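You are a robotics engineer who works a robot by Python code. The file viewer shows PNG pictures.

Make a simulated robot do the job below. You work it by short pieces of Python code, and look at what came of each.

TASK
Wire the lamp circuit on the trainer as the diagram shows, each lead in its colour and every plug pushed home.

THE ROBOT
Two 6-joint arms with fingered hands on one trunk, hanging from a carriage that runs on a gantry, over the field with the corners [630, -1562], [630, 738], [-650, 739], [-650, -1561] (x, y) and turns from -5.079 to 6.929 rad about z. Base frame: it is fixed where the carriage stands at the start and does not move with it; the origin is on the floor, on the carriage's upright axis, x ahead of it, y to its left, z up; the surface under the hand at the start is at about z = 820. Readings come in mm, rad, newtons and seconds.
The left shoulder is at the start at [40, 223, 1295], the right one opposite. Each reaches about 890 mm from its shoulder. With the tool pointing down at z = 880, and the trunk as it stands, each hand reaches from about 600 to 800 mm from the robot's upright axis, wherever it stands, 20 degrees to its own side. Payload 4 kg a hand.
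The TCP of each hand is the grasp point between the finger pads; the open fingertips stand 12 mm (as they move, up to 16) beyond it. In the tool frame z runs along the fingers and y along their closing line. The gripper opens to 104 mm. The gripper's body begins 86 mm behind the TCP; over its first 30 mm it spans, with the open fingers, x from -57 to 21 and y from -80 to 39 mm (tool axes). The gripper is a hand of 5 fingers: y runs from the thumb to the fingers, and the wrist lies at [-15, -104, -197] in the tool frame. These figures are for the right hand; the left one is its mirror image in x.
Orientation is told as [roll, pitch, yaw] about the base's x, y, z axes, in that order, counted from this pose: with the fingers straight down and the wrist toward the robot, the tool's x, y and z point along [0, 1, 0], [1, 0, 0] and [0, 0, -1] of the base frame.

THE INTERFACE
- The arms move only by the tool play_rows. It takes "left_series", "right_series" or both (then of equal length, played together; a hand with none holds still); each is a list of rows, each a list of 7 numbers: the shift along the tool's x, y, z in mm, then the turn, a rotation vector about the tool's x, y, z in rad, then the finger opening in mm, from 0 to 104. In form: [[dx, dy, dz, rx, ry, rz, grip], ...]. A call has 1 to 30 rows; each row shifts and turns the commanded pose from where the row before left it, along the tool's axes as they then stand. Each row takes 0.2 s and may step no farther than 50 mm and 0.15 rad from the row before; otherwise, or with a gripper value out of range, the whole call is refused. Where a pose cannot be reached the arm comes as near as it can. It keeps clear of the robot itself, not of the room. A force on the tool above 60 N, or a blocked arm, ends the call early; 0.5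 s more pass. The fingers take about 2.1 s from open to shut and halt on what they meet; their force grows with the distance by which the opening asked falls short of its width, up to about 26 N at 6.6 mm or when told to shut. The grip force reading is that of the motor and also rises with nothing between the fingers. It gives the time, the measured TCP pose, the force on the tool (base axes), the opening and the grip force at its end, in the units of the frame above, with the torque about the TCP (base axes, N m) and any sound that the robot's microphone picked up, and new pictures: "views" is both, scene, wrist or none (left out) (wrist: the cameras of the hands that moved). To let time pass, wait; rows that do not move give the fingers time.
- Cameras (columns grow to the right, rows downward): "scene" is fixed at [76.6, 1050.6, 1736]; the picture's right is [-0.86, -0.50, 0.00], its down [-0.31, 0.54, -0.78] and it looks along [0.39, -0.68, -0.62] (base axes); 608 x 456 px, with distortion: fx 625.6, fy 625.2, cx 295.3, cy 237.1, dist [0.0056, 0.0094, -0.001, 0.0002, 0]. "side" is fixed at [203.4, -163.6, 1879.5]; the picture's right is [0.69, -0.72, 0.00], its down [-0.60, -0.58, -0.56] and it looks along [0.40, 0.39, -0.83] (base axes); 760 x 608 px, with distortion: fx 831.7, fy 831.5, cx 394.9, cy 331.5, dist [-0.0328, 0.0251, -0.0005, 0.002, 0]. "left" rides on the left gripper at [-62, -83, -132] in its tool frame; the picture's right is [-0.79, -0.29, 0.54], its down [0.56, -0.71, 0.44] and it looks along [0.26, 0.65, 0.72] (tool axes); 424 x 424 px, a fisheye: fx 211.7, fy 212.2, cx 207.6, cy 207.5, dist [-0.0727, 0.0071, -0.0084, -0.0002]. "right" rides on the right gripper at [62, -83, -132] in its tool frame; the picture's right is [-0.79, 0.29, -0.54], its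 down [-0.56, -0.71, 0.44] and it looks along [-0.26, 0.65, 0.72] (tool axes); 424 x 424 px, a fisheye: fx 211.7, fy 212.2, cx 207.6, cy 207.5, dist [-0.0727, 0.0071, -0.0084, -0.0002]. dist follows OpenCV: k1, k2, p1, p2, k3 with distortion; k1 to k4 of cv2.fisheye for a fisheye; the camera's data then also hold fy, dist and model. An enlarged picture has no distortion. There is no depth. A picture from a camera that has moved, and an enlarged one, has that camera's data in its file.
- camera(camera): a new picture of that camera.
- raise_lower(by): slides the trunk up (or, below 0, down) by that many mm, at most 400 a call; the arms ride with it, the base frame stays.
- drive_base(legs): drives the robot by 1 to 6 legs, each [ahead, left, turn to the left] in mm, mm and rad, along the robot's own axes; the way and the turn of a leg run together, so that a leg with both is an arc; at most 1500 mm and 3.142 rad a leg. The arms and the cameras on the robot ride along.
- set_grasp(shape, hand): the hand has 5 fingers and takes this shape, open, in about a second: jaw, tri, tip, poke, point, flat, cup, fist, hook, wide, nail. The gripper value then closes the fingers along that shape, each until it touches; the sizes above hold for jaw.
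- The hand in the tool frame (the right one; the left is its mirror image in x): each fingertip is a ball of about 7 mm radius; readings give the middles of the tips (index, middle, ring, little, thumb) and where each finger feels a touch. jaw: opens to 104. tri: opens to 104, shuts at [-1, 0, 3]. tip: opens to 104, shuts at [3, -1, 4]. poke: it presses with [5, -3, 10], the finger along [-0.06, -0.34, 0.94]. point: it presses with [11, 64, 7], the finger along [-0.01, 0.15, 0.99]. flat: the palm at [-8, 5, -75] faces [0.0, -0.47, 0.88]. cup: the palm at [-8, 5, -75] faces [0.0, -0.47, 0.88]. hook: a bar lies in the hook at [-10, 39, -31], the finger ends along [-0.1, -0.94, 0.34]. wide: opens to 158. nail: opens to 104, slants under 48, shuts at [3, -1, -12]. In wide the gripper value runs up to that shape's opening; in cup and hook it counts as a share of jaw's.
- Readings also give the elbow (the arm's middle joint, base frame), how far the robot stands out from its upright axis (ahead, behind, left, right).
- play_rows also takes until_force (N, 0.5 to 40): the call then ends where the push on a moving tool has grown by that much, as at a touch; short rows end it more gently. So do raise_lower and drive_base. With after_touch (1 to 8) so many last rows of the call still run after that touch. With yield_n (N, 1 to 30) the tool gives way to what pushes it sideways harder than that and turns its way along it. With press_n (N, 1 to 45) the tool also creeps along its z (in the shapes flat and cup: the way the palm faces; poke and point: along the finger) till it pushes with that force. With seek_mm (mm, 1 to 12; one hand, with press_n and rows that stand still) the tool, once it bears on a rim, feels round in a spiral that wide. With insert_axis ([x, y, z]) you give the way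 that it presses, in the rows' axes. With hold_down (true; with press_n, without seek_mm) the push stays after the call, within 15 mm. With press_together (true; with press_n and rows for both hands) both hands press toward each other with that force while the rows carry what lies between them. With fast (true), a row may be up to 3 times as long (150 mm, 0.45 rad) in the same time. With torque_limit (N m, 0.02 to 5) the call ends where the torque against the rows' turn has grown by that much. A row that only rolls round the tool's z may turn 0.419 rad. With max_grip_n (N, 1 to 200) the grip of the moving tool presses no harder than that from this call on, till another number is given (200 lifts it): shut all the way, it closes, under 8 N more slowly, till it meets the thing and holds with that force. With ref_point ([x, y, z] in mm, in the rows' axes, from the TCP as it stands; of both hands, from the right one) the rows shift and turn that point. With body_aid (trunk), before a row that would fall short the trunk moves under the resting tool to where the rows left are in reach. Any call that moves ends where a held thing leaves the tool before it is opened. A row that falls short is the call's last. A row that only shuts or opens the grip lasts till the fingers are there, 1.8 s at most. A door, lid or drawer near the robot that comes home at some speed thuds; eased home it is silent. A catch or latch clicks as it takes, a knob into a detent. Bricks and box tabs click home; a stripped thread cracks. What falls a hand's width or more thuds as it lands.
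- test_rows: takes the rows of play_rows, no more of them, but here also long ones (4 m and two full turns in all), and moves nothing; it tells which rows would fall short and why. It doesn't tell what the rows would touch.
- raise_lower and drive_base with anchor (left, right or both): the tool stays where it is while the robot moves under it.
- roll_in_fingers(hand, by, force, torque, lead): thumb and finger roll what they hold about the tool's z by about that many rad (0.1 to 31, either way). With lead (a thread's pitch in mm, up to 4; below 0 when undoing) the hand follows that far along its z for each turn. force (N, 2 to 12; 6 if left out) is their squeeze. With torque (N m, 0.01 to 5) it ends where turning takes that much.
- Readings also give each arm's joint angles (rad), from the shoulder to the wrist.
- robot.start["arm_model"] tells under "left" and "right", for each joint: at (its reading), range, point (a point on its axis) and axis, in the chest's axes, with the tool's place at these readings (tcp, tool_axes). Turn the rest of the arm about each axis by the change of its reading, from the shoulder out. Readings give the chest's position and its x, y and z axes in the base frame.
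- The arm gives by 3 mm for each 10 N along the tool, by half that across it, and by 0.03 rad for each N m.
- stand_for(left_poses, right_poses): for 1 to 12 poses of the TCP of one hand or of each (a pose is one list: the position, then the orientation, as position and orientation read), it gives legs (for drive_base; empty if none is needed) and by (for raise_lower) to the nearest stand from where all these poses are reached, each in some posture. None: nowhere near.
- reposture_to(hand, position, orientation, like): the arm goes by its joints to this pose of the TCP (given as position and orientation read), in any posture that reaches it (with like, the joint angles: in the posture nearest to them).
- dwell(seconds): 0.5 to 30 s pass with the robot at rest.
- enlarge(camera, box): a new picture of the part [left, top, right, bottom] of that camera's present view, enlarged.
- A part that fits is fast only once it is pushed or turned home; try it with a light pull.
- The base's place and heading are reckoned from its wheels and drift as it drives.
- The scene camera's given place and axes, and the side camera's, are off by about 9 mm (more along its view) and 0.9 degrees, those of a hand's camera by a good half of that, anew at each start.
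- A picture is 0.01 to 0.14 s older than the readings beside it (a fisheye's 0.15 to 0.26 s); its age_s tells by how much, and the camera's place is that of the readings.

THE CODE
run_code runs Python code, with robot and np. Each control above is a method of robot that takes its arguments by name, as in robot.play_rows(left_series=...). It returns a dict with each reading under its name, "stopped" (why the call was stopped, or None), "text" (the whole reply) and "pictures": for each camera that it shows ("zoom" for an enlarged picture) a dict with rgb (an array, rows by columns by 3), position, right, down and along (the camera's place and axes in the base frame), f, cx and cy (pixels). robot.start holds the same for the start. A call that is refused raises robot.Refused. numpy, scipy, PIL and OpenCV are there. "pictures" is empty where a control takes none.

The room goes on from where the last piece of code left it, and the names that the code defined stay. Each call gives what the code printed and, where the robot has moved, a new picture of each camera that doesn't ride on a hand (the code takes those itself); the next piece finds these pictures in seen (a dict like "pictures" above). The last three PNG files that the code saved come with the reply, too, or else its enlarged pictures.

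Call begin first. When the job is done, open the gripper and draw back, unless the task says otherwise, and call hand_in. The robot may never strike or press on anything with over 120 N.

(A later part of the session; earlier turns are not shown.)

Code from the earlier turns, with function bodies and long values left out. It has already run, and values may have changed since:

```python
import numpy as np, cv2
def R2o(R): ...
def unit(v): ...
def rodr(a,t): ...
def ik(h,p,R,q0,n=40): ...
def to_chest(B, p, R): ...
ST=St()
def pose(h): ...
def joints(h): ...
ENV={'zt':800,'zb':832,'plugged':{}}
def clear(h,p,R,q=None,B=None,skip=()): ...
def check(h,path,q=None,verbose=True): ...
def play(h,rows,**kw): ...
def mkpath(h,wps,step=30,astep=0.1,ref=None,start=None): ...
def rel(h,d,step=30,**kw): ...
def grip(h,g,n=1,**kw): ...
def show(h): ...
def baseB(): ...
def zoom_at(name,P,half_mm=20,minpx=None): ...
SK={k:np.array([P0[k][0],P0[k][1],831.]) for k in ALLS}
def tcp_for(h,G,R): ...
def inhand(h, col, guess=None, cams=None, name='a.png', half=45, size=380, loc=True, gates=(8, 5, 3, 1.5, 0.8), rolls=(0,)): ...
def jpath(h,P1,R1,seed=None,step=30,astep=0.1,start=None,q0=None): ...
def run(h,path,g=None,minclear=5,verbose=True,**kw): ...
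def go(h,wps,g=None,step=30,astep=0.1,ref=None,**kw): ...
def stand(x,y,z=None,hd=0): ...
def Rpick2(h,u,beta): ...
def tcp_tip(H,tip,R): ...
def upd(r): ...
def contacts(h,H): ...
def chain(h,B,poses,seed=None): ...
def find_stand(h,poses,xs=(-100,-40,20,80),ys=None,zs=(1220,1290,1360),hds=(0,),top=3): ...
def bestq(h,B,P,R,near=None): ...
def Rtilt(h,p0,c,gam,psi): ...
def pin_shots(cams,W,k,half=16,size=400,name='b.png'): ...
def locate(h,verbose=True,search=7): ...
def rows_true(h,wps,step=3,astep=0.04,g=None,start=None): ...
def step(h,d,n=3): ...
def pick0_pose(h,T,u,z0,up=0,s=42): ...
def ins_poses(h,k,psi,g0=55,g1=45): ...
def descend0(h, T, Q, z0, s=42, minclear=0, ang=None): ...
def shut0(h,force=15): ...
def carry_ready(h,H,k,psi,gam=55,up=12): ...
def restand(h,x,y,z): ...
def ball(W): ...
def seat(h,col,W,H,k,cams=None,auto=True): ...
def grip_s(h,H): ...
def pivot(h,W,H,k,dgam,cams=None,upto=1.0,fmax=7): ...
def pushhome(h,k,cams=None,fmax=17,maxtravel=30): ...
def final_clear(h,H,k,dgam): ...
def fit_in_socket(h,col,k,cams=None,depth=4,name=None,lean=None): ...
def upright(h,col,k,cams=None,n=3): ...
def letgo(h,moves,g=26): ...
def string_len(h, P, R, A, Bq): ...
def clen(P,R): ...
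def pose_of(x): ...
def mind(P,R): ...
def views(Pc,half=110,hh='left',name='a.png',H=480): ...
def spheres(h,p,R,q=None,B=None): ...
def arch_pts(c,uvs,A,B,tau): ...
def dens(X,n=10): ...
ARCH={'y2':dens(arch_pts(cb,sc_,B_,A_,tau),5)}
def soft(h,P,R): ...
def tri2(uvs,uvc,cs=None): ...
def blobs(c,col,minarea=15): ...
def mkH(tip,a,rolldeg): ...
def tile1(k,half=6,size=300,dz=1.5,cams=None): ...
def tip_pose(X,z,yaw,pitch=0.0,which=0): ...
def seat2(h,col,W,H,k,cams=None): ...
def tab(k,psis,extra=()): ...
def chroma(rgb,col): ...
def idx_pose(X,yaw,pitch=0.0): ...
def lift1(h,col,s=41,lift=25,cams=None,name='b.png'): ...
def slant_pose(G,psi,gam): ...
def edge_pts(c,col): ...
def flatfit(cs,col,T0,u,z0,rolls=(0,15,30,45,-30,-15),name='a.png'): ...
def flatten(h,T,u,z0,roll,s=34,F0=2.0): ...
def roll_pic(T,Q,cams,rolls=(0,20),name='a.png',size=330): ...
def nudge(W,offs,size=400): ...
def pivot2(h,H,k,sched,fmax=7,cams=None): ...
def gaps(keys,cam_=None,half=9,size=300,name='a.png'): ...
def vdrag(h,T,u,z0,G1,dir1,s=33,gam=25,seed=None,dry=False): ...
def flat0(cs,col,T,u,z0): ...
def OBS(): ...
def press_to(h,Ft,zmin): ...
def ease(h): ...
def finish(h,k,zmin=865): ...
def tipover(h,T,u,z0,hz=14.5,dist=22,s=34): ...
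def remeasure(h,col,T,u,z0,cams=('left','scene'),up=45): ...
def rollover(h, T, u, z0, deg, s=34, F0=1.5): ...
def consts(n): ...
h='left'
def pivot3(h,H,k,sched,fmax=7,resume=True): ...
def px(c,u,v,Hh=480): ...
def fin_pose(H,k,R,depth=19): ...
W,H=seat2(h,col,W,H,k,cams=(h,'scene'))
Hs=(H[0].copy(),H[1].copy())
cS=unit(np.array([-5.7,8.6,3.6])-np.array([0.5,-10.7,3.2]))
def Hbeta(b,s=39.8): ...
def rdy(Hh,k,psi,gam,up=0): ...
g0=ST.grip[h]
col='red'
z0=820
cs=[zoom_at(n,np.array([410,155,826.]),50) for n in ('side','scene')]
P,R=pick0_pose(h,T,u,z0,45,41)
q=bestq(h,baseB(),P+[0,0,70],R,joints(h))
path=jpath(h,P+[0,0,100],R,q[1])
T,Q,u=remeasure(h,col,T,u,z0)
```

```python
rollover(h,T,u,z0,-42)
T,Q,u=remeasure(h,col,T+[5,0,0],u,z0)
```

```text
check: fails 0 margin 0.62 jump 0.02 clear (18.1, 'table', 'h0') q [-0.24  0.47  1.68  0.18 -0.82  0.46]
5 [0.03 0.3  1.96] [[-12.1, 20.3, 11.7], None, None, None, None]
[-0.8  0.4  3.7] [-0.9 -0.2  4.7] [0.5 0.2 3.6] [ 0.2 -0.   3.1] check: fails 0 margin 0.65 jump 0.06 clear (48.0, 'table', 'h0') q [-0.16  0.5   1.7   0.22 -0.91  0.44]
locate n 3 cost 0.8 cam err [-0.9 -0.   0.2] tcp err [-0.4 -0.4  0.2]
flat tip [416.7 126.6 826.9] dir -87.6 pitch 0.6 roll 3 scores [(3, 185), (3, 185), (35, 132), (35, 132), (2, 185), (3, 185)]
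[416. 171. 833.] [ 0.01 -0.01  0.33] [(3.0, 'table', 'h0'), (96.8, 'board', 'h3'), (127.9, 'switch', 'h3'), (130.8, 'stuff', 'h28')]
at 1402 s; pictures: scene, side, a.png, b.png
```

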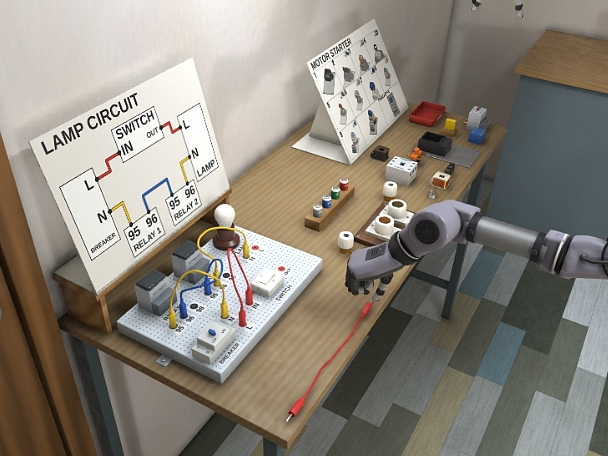

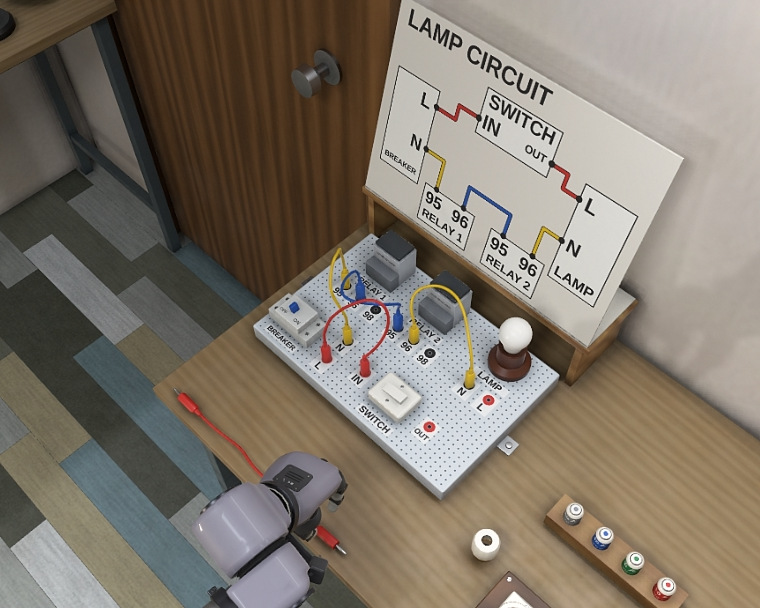

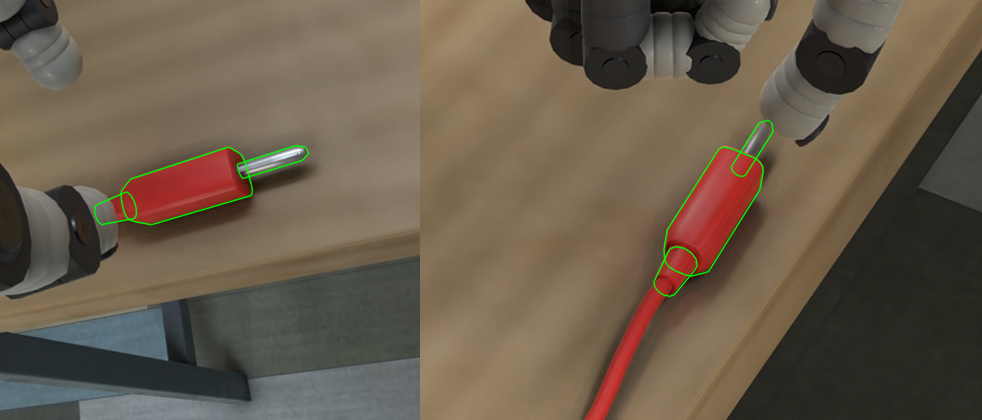

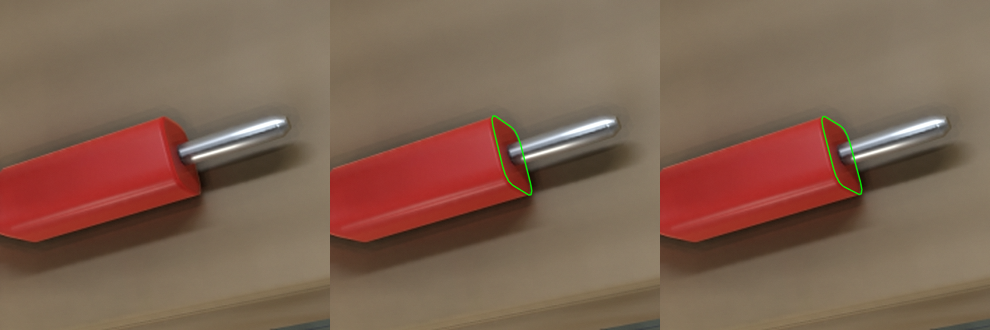

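```python
descend0(h,T,Q,z0,41); shut0(h,15); W,H=lift1(h,col)
```

```text
check: fails 0 margin 0.57 jump 0.03 clear (3.3, 'table', 'h0') q [-0.13  0.42  1.55  0.15 -0.81  0.44]
  down 1 tcp z 11.8 Fz 1.1 touch [[-10.7, 19.4, 12.3], None, None, None, None]
  shut: gf 14.8 w 8.6 [-5.9, 0.8, 2.1] [2.3, -19.4, 3.1]
left [416.9, 170.0, 854.7] [0.009, -0.011, 0.332] F [0.29, 0.08, -0.26] w 9.2 gf 7.1 tips [-5.9, 4.4, 3.4] [1.1, -17.0, 2.6] [('left_touch', [[-3.8, -0.3, 2.5], None, None, None, [-1.9, -12.1, 3.1]])]
locate n 3 cost 0.3 cam err [-0.5 -0.1 -0.6] tcp err [-0.4 -0.4  1.5]
fit tip [412.6 125.8 850.9] axis [ 0.035 -0.999 -0.001] n [95, 64] rms [0.17, 0.29] off [ 0.   0.1 -0.1 -0. ] 
in tool: tip [-40.2 -17.9   4.7] axis [-0.957 -0.291 -0.011] grip at s=39.5 off axis 2.1 world tip [412.6 125.8 850.9] [ 0.035 -0.999 -0.001]
plug frame:  index c[-39.3  11.5   0.7] t[-39.9   6.5   2. ] thumb c[-39.8 -10.9   3.6] t[-38.3  -5.4   2.5] gf 7.1
at 1409 s; pictures: scene, side, b.png
```

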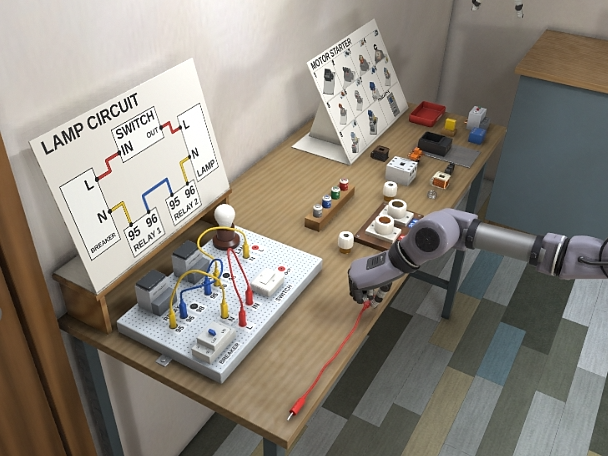

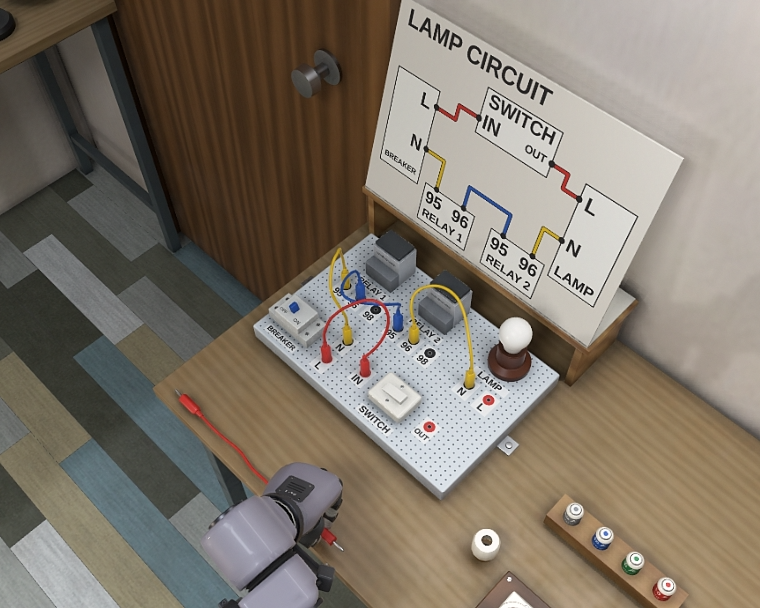

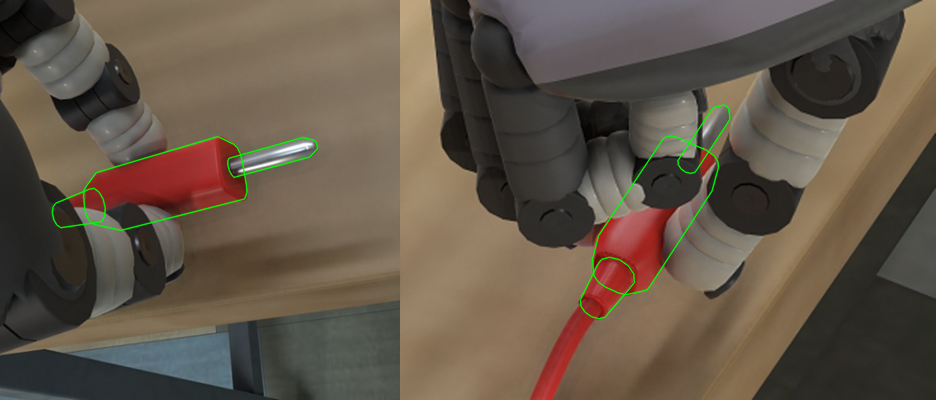

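```python
rel(h,[35,5,0],step=5); rel(h,[0,0,-17],step=4)
for i in range(10):
    F=step(h,[0,0,-1.0],2)
    if F[2]>0.9: break
print(i,F,pose(h)[0]); show(h)
ST.allow_loss=True; grip(h,26,5); rel(h,[0,0,10],step=3); rel(h,[0,0,30],step=10); ST.allow_loss=False
T,Q,u=remeasure(h,col,np.array([448,131,826.]),u,z0)
```

```text
8 [-0.31 -0.55  2.97] [452.  175.8 833.2]
left [452.0, 175.8, 833.2] [0.007, -0.009, 0.332] F [-0.31, -0.55, 2.97] w 9.1 gf 15.5 tips [-6.3, 2.6, 2.4] [1.3, -18.4, 2.9] [('left_touch', [[-4.0, -1.4, 2.9], None, None, None, [-0.7, -14.3, 4.0]])]
check: fails 0 margin 0.61 jump 0.11 clear (48.0, 'table', 'h0') q [-0.06  0.46  1.61  0.19 -0.94  0.43]
locate n 3 cost 1.9 cam err [-0.9 -0.3  1.3] tcp err [-0.1 -0.9  0.4]
flat tip [449.  132.4 826. ] dir -88.6 pitch 0.1 roll 2 scores [(2, 179), (2, 179), (37, 131), (37, 131), (2, 179), (2, 179)]
[449. 177. 833.] [ 0.01 -0.01  0.31] [(3.0, 'table', 'h0'), (64.0, 'board', 'h3'), (94.4, 'switch', 'h3'), (112.9, 'rocker', 'h3')]
at 1427 s; pictures: scene, side, a.png, b.png
```

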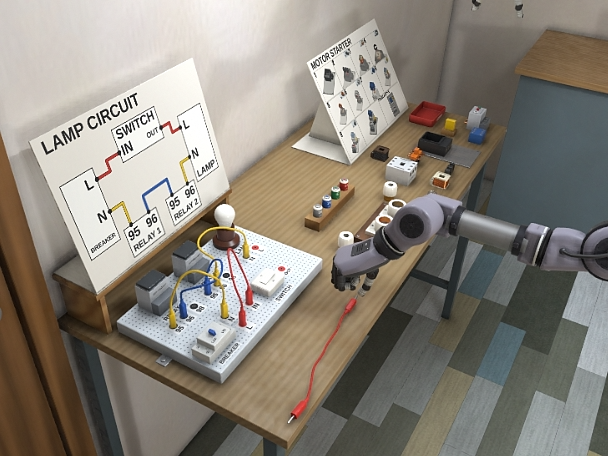

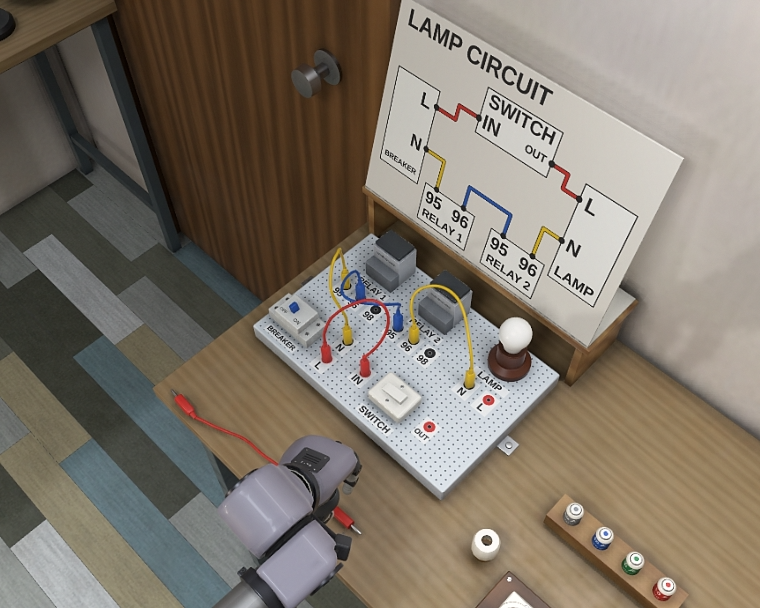

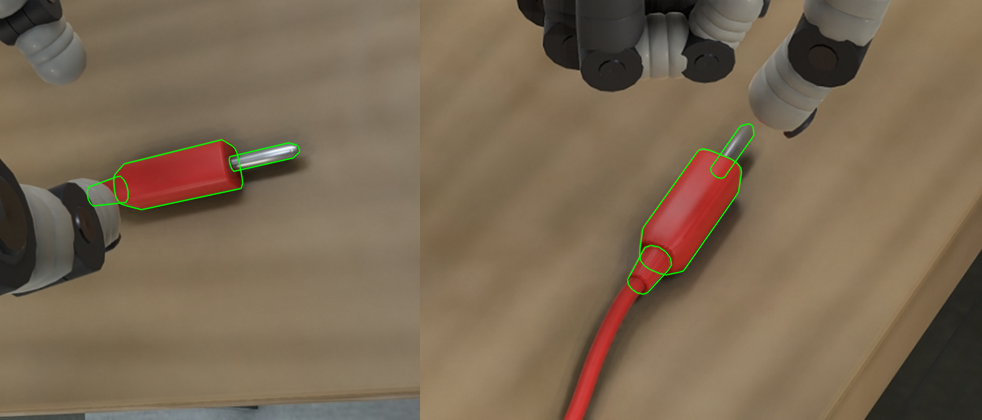

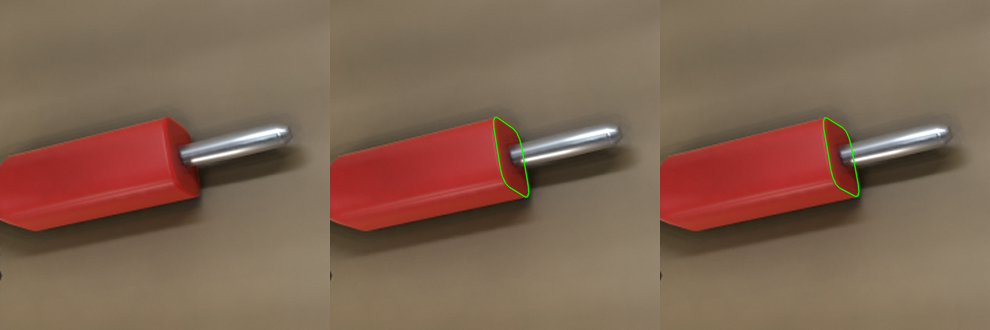

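```python
descend0(h,T,Q,z0,41); shut0(h,15); W,H=lift1(h,col)
```

```text
check: fails 0 margin 0.55 jump 0.03 clear (3.3, 'table', 'h0') q [-0.02  0.4   1.45  0.18 -0.81  0.36]
  down 2 tcp z 12.9 Fz 1.9 touch [None, None, None, None, [-3.9, -24.0, 11.0]]
  shut: gf 15.6 w 6.9 [-6.8, 7.0, 3.7] [3.0, -12.3, 1.9]
left [450.7, 176.1, 856.8] [0.009, -0.009, 0.306] F [-0.23, 0.31, 0.0] w 6.1 gf 14.9 tips [-6.8, 7.0, 3.7] [0.2, -13.5, 3.1] [('left_touch', [[-5.0, 3.7, 4.2], None, None, None, [-1.7, -8.5, 2.9]])]
locate n 3 cost 1.4 cam err [-0.7 -0.1  1.2] tcp err [-0.8  0.6  0.1]
fit tip [447.7 132.2 850.1] axis [-0.003 -1.    -0.009] n [111, 58] rms [0.21, 0.25] off [ 0.1  0.1 -0.1 -0. ] 
in tool: tip [-41.8 -15.5   6.2] axis [-0.953 -0.304 -0.003] grip at s=40.4 off axis 2.9 world tip [447.7 132.2 850.1] [-0.003 -1.    -0.009]
plug frame:  index c[-40.2  11.    1.6] t[-40.9   7.3   1.5] thumb c[-40.6 -10.5   4.2] t[-40.4  -5.2   3.9] gf 14.9
at 1434 s; pictures: scene, side, b.png
```

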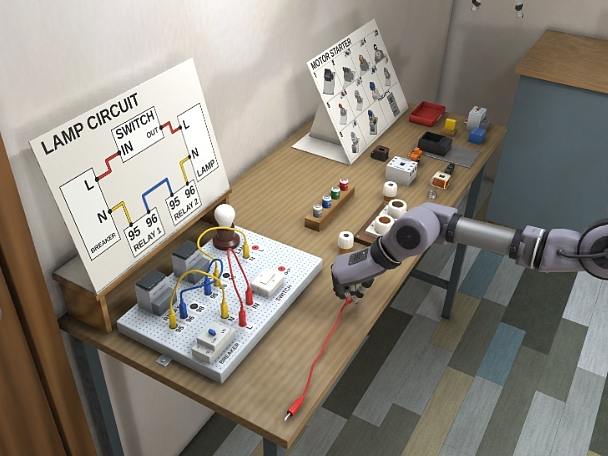

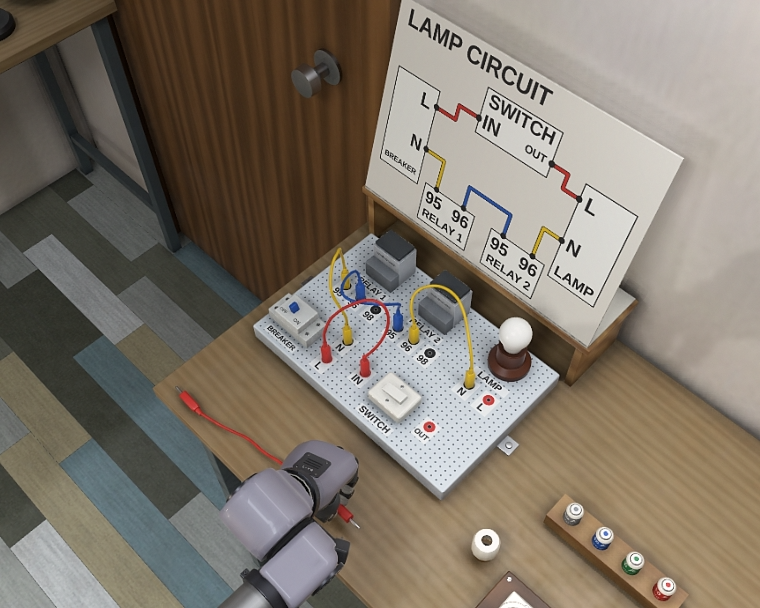

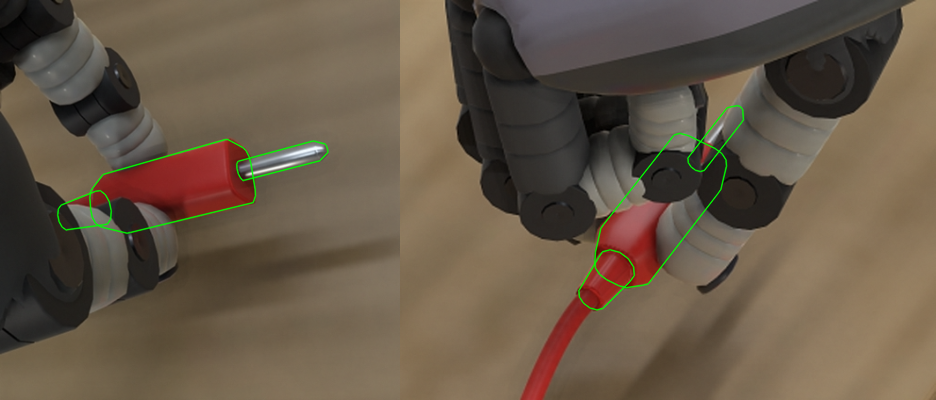

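```python
p,R=pose(h); Rk=R.copy()
wps=[(np.array(x,float),R) for x in [(460,185,920),(470,205,1000),(478,225,1070),(482,230,1125)]]
print('q',chain(h,baseB(),wps+[(np.array([482,52,1125.]),R)])[0])
go(h,wps,step=10,until_force=5); upd(robot.dwell(seconds=1.0)); show(h)
views([485,280,950],190,hh=None)
```

```text
q 0.1798078667849985
check: fails 0 margin 0.58 jump 0.03 clear (35.3, 'table', 'h0') q [ 0.13  0.98  1.93  0.68 -1.35  0.59]
left [479.1, 230.7, 1126.4] [0.009, -0.009, 0.306] F [0.03, 0.3, -0.39] w 5.7 gf 15.4 tips [-6.0, 7.2, 3.7] [-0.1, -11.7, 1.9] [('left_touch', [[-5.3, 4.1, 4.0], None, None, None, [-0.7, -7.7, 3.1]])]
at 1447 s; pictures: scene, side, a.png
```

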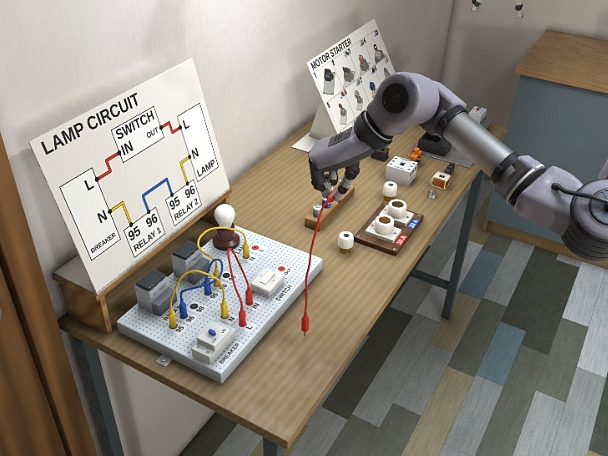

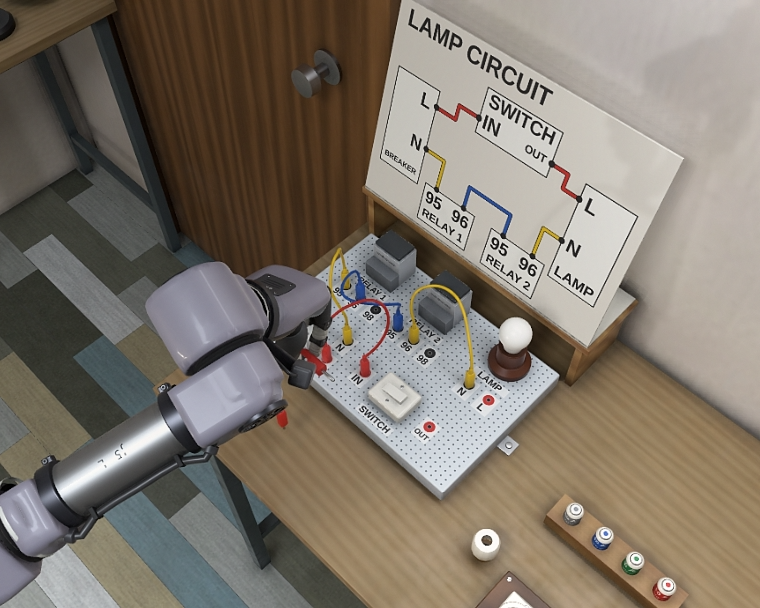

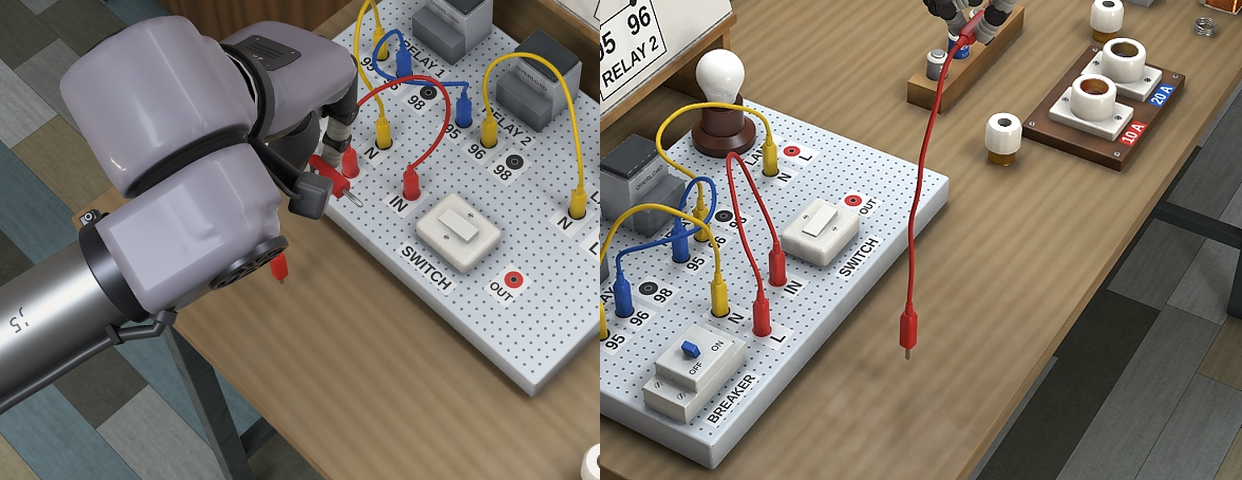

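```python
c1=zoom_at('side',np.array([485,280,950.]),190); c2=zoom_at('scene',np.array([485,280,950.]),190)
print(c1['rgb'].shape,c2['rgb'].shape)
D=tri2(px(c1,282,284),px(c2,908-600,359),(c1,c2)); p,R=pose(h); print(D,D-p); off=D-p
find_stand(h,list(ins_poses(h,'OUT',-20)),xs=(-20,30,80,130),ys=(-520,-460,-400,-340),zs=(1220,1290,1360),top=10)
for psi in (-15,-20,-25):
    for gam in (54,58):
        P,R_=carry_ready(h,H,'OUT',psi,gam,0); print(psi,gam,np.round(R2o(R_),2),clear(h,P,R_)[:3],clear(h,*fin_pose(H,'OUT',R_))[:2])
```

```text
(607, 760, 3) (454, 608, 3)
[475.9   309.053 845.969] [  -3.2     78.353 -280.431]
now 0.13 [(0.55, (130, -340, 0, 1220)), (0.54, (80, -340, 0, 1220)), (0.49, (30, -340, 0, 1220)), (0.49, (130, -400, 0, 1220)), (0.44, (80, -400, 0, 1220)), (0.42, (-20, -340, 0, 1220)), (0.4, (30, -400, 0, 1220)), (0.4, (130, -340, 0, 1290)), (0.35, (80, -340, 0, 1290)), (0.35, (130, -460, 0, 1220))]
-15 54 [ 0.91 -0.3  -0.15] [(9.6, 'switch', 'h7'), (15.3, 'rocker', 'h7'), (25.2, 'roll', 'h28')] [(7.4, 'roll', 'h28'), (16.7, 'board', 'h7')]
-15 58 [ 0.99 -0.31 -0.17] [(12.2, 'switch', 'h7'), (18.0, 'rocker', 'h7'), (18.6, 'roll', 'h28')] [(3.6, 'roll', 'h28'), (16.5, 'board', 'h7')]
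-20 54 [ 0.91 -0.3  -0.24] [(9.6, 'switch', 'h7'), (15.3, 'rocker', 'h7'), (27.9, 'board', 'h7')] [(16.7, 'board', 'h7'), (20.5, 'roll', 'h28')]
-20 58 [ 0.99 -0.31 -0.26] [(12.2, 'switch', 'h7'), (18.0, 'rocker', 'h7'), (29.3, 'board', 'h7')] [(16.5, 'board', 'h7'), (18.0, 'roll', 'h28')]
-25 54 [ 0.91 -0.3  -0.32] [(9.7, 'switch', 'h7'), (15.5, 'rocker', 'h7'), (27.9, 'board', 'h7')] [(16.7, 'board', 'h7'), (24.9, 'switch', 'h7')]
-25 58 [ 0.99 -0.31 -0.34] [(12.3, 'switch', 'h7'), (18.0, 'rocker', 'h7'), (29.3, 'board', 'h7')] [(16.5, 'board', 'h7'), (25.0, 'switch', 'h7')]
at 1447 s; pictures: 3664_zoom.png, 3665_zoom.png
```

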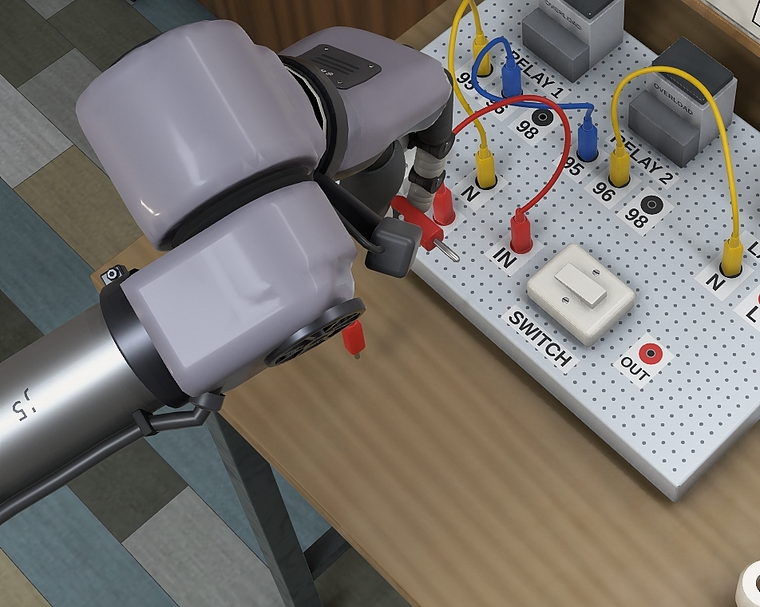

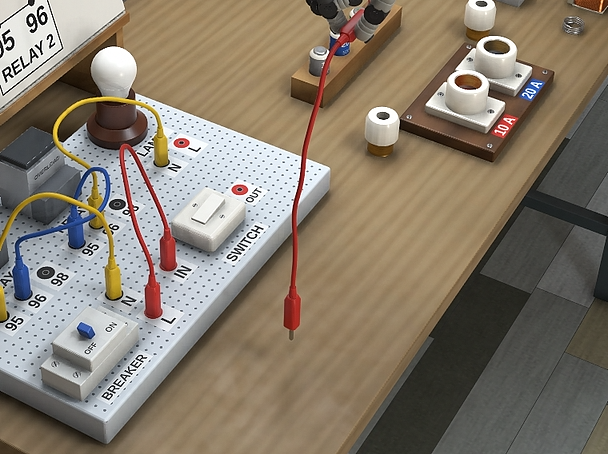

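```python
p,R=pose(h); P0=np.array([487,140,820.])-off
go(h,[(np.array([P0[0],P0[1],1126.]),R)],step=8); upd(robot.dwell(seconds=1.5))
go(h,[(P0+np.array(d,float),R) for d in [(0,0,8),(0,0,0),(0,22,-3),(0,48,-18),(0,72,-50),(0,95,-66)]],step=5,until_force=5); upd(robot.dwell(seconds=0.5)); show(h)
views([490,180,900],150,hh=None)
```

```text
check: fails 0 margin 0.19 jump 0.04 clear (241.7, 'stuff', 'h0') q [ 0.35  0.22  2.08  0.02 -1.81  0.3 ]
check: fails 0 margin 0.21 jump 0.02 clear (180.0, 'switch', 'h0') q [ 0.14  0.55  1.89  0.3  -1.39  0.44]
left [488.5, 155.0, 1035.4] [0.01, -0.008, 0.306] F [0.21, -0.21, 0.1] w 5.7 gf 15.5 tips [-6.0, 7.2, 3.7] [-0.1, -11.7, 1.9] [('left_touch', [[-4.9, 4.0, 4.5], None, None, None, [-1.2, -8.2, 2.4]])]
at 1462 s; pictures: scene, side, a.png
```

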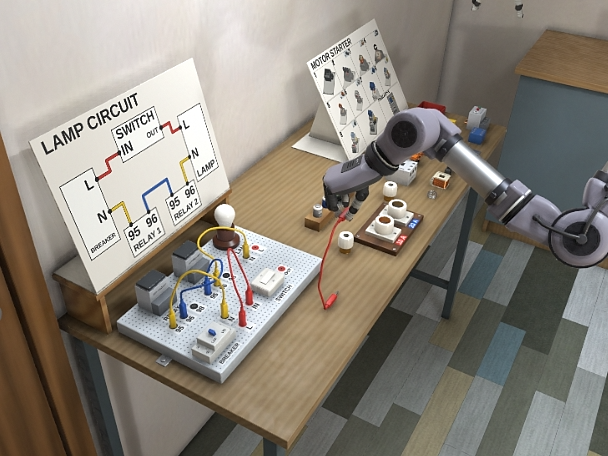

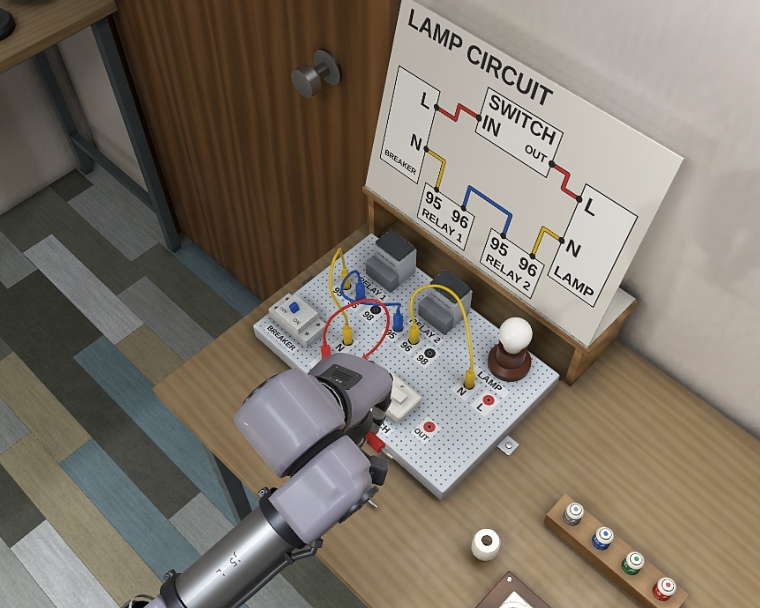

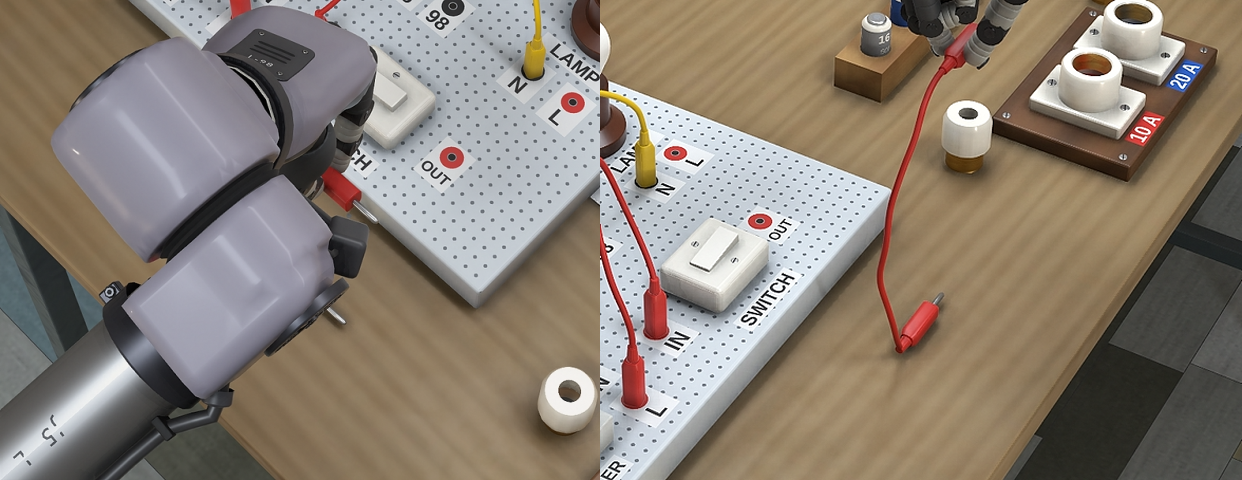

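```python
k='OUT'
Pm,Rm=carry_ready(h,H,k,-15,30,0); Pm=np.array([545,185,965.])
for B in [baseB(),(80,-370,0,1400),(80,-370,0,1300),(80,-370,0,1220)]:
    q,ok=ik(h,*to_chest(B,Pm,Rm),joints(h)); print(B,ok,np.round(q,2),'%.2f'%chain(h,B,[(Pm,Rm)])[0],clear(h,Pm,Rm,q,B)[:2],soft(h,Pm,Rm))
path=mkpath(h,[(Pm,Rm)],8,0.05) if False else None
go(h,[(Pm,Rm)],step=8,astep=0.05,until_force=5); show(h)
```

```text
(-18.9, -291.2, np.float64(0.003599984448120931), 1402.2) True [ 0.13  0.33  1.55 -0.17 -0.8   0.02] 0.48 [(89.6, 'switch', 'h0'), (91.5, 'rocker', 'h0')] (120.8, 'r1', 'h0')
(80, -370, 0, 1400) True [-0.25  0.71  1.72 -0.06 -0.67  0.36] 0.52 [(89.6, 'switch', 'h0'), (91.5, 'rocker', 'h0')] (120.8, 'r1', 'h0')
(80, -370, 0, 1300) True [-0.4   1.11  1.96  0.05 -0.81  0.7 ] 0.55 [(89.6, 'switch', 'h0'), (91.5, 'rocker', 'h0')] (120.8, 'r1', 'h0')
(80, -370, 0, 1220) False [-0.49  1.52  2.18  0.35 -0.71  0.81] -1.00 [(89.6, 'switch', 'h0'), (91.5, 'rocker', 'h0')] (120.8, 'r1', 'h0')
check: fails 0 margin 0.48 jump 0.06 clear (89.6, 'switch', 'h0') q [ 0.13  0.33  1.55 -0.17 -0.8   0.02]
left [545.3, 186.0, 964.7] [0.487, -0.231, -0.038] F [-0.5, 0.3, 0.1] w 5.7 gf 14.4 tips [-6.0, 7.2, 3.7] [-0.1, -11.7, 1.9] [('left_touch', [[-4.7, 3.9, 3.8], None, None, None, [-1.1, -8.3, 2.9]])]
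at 1466 s; pictures: scene, side
```

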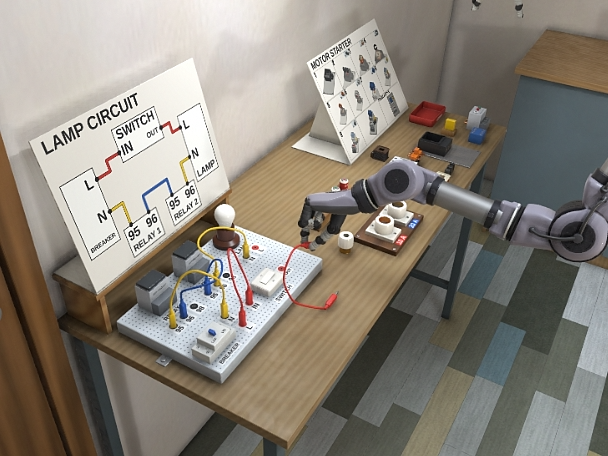

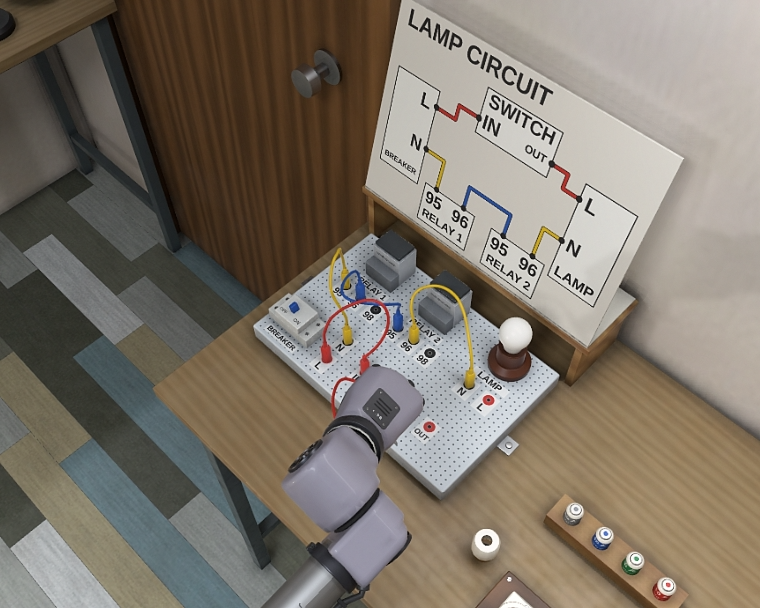

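```python
restand(h,80,-370,1310); locate(h)
P,R=carry_ready(h,H,k,-22,57,30); rows,path=rows_true(h,[(P+[-15,0,12],R),(P,R)],step=7,astep=0.05); c=check(h,path); print(min(soft(h,*x) for x in path)); assert c[0]==0 and c[3][0]>10
play(h,rows,until_force=5)
print([ '%.2f'%chain(h,(80,-370,0,z),[(P,R)]+list(ins_poses(h,k,-22)))[0] for z in (1310,1260,1220)])
restand(h,80,-370,1225); show(h)
W,H=inhand(h,col,H,name='b.png',cams=(h,'scene'),size=380,gates=(5,3,1.5,0.8),half=40); contacts(h,H); print(ball(W)-SK[k])
views(SK[k]+[-40,40,30],130)
```

```text
stand [  80.1   -369.8      0.004 1312.1  ]
locate n 3 cost 1.4 cam err [-0.  -1.2  0.8] tcp err [-0.9 -0.8  0.7]
check: fails 0 margin 0.59 jump 0.10 clear (35.6, 'rocker', 'h7') q [-0.02  0.51  1.47 -0.69 -0.43  0.33]
(58.1, 'y1', 'h1')
['0.22', '0.35', '0.46']
stand [  79.    -369.5      0.004 1225.3  ]
left [624.6, 184.6, 919.8] [0.969, -0.307, -0.285] F [-0.3, -0.5, 0.2] w 6.3 gf 14.8 tips [-6.0, 8.6, 4.7] [0.4, -12.0, 1.6] [('left_touch', [[-4.8, 4.7, 4.3], None, None, None, [-0.8, -7.9, 2.9]])]
locate n 3 cost 2.3 cam err [-1.  -1.6  0.7] tcp err [ 0.  -1.2  1.2]
fit tip [615.7 163.7 882.5] axis [-0.202 -0.575 -0.793] n [103, 66] rms [0.37, 0.37] off [0. 0. 0. 0.] 
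in tool: tip [-41.6 -14.4   2.7] axis [-0.96  -0.269 -0.078] grip at s=40.7 off axis 3.3 world tip [615.7 163.7 882.5] [-0.202 -0.575 -0.793]
plug frame:  index c[-40.5  12.6  -0.5] t[-40.6   8.6   0.4] thumb c[-40.9  -8.3   5.5] t[-40.9  -4.3   3.6] gf 14.8
[ 0.019 -1.737 34.236]
at 1478 s; pictures: scene, side, b.png, a.png
```

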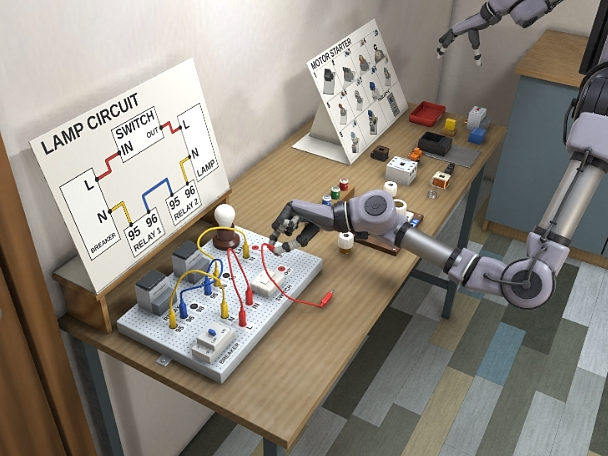

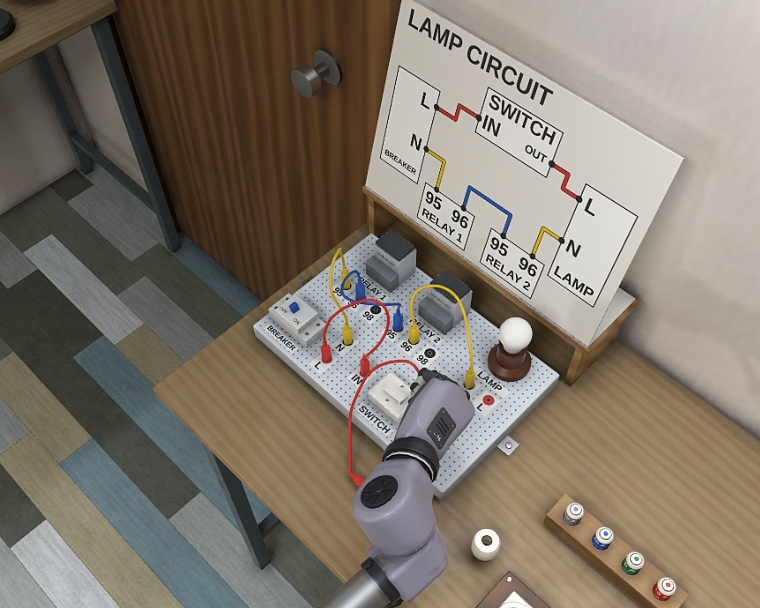

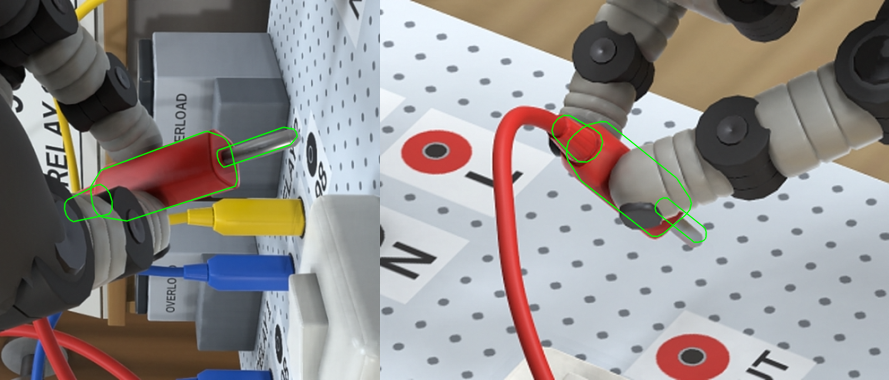

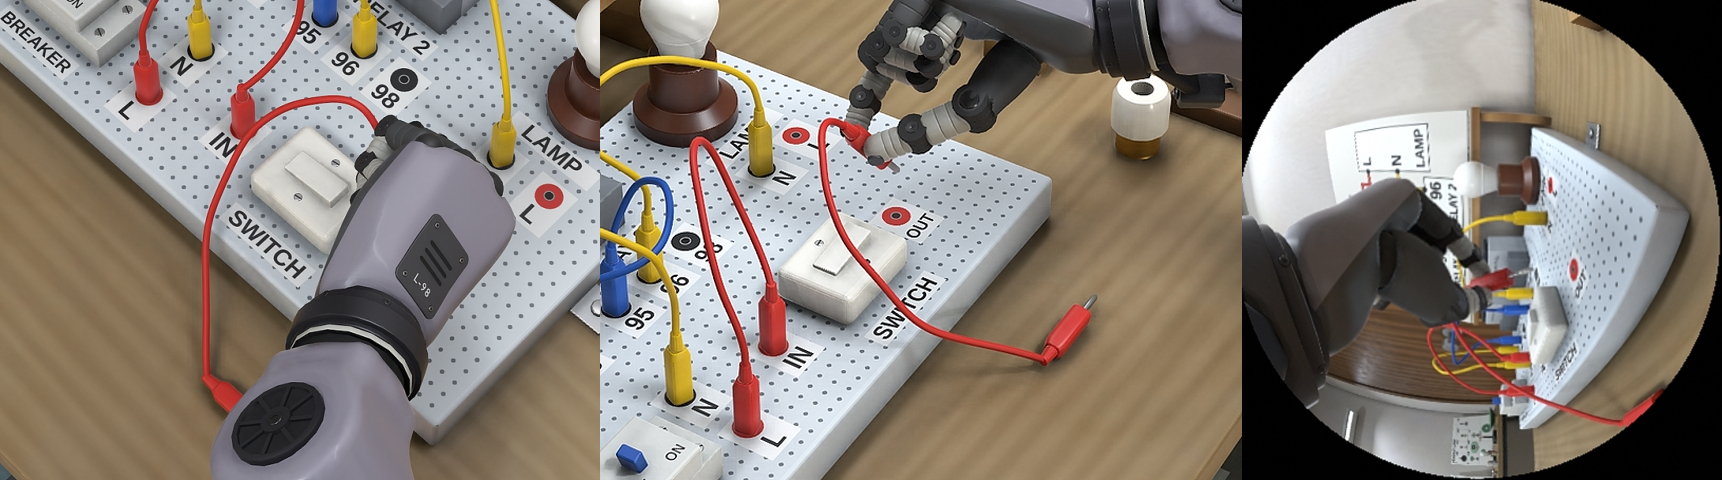

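```python
for psi in (-22,-28,-33):
    P,R_=carry_ready(h,H,k,psi,54,0); print(psi,np.round(R2o(R_),2),clear(h,P,R_)[:3],clear(h,*fin_pose(H,k,R_))[:3],'q %.2f'%chain(h,baseB(),[(P,R_),fin_pose(H,k,R_)])[0])
P,R=carry_ready(h,H,k,-27,54,5)
rows,path=rows_true(h,[(P+[0,0,8],R),(P,R)],step=3,astep=0.03); c=check(h,path); assert c[0]==0 and c[3][0]>5
play(h,rows,until_force=4); upd(robot.dwell(seconds=0.5))
W,H=inhand(h,col,H,name='a.png',cams=(h,'scene'),size=380,gates=(2.5,1.5,0.8),half=40); contacts(h,H); print(ball(W)-SK[k])
pin_shots((h,'scene'),W,k,half=12)
```

```text
-22 [ 1.   -0.32 -0.35] [(8.9, 'switch', 'h7'), (15.1, 'rocker', 'h7'), (27.1, 'board', 'h7')] [(15.8, 'board', 'h7'), (25.0, 'switch', 'h7'), (31.7, 'table', 'h28')] q 0.34
-28 [ 1.   -0.32 -0.46] [(9.1, 'switch', 'h7'), (15.4, 'rocker', 'h7'), (27.1, 'board', 'h7')] [(15.8, 'board', 'h7'), (24.2, 'switch', 'h7'), (31.7, 'table', 'h28')] q 0.24
-33 [ 1.   -0.32 -0.55] [(9.5, 'switch', 'h7'), (15.9, 'rocker', 'h7'), (27.1, 'board', 'h7')] [(15.8, 'board', 'h7'), (23.7, 'switch', 'h7'), (31.7, 'table', 'h28')] q 0.15
check: fails 0 margin 0.77 jump 0.03 clear (13.2, 'switch', 'h7') q [-0.08  0.66  1.65 -0.37 -0.42  0.11]
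locate n 2 cost 0.4 cam err [-0.1 -0.4  0.8] tcp err [-0.2  0.3 -0.2]
fit tip [615.  167.  853.3] axis [-0.283 -0.516 -0.808] n [83, 65] rms [0.3, 0.39] off [ 0.  0. -0.  0.] 
in tool: tip [-41.6 -15.1   2.3] axis [-0.955 -0.284 -0.081] grip at s=40.9 off axis 3.0 world tip [615.  167.  853.3] [-0.283 -0.516 -0.808]
plug frame:  index c[-40.9  12.5  -1.4] t[-40.4   8.4   0.5] thumb c[-40.9  -8.1   5.6] t[-41.3  -3.7   3.4] gf 14.8
[-0.584  1.453  5.106]
at 1483 s; pictures: scene, side, a.png, b.png
```

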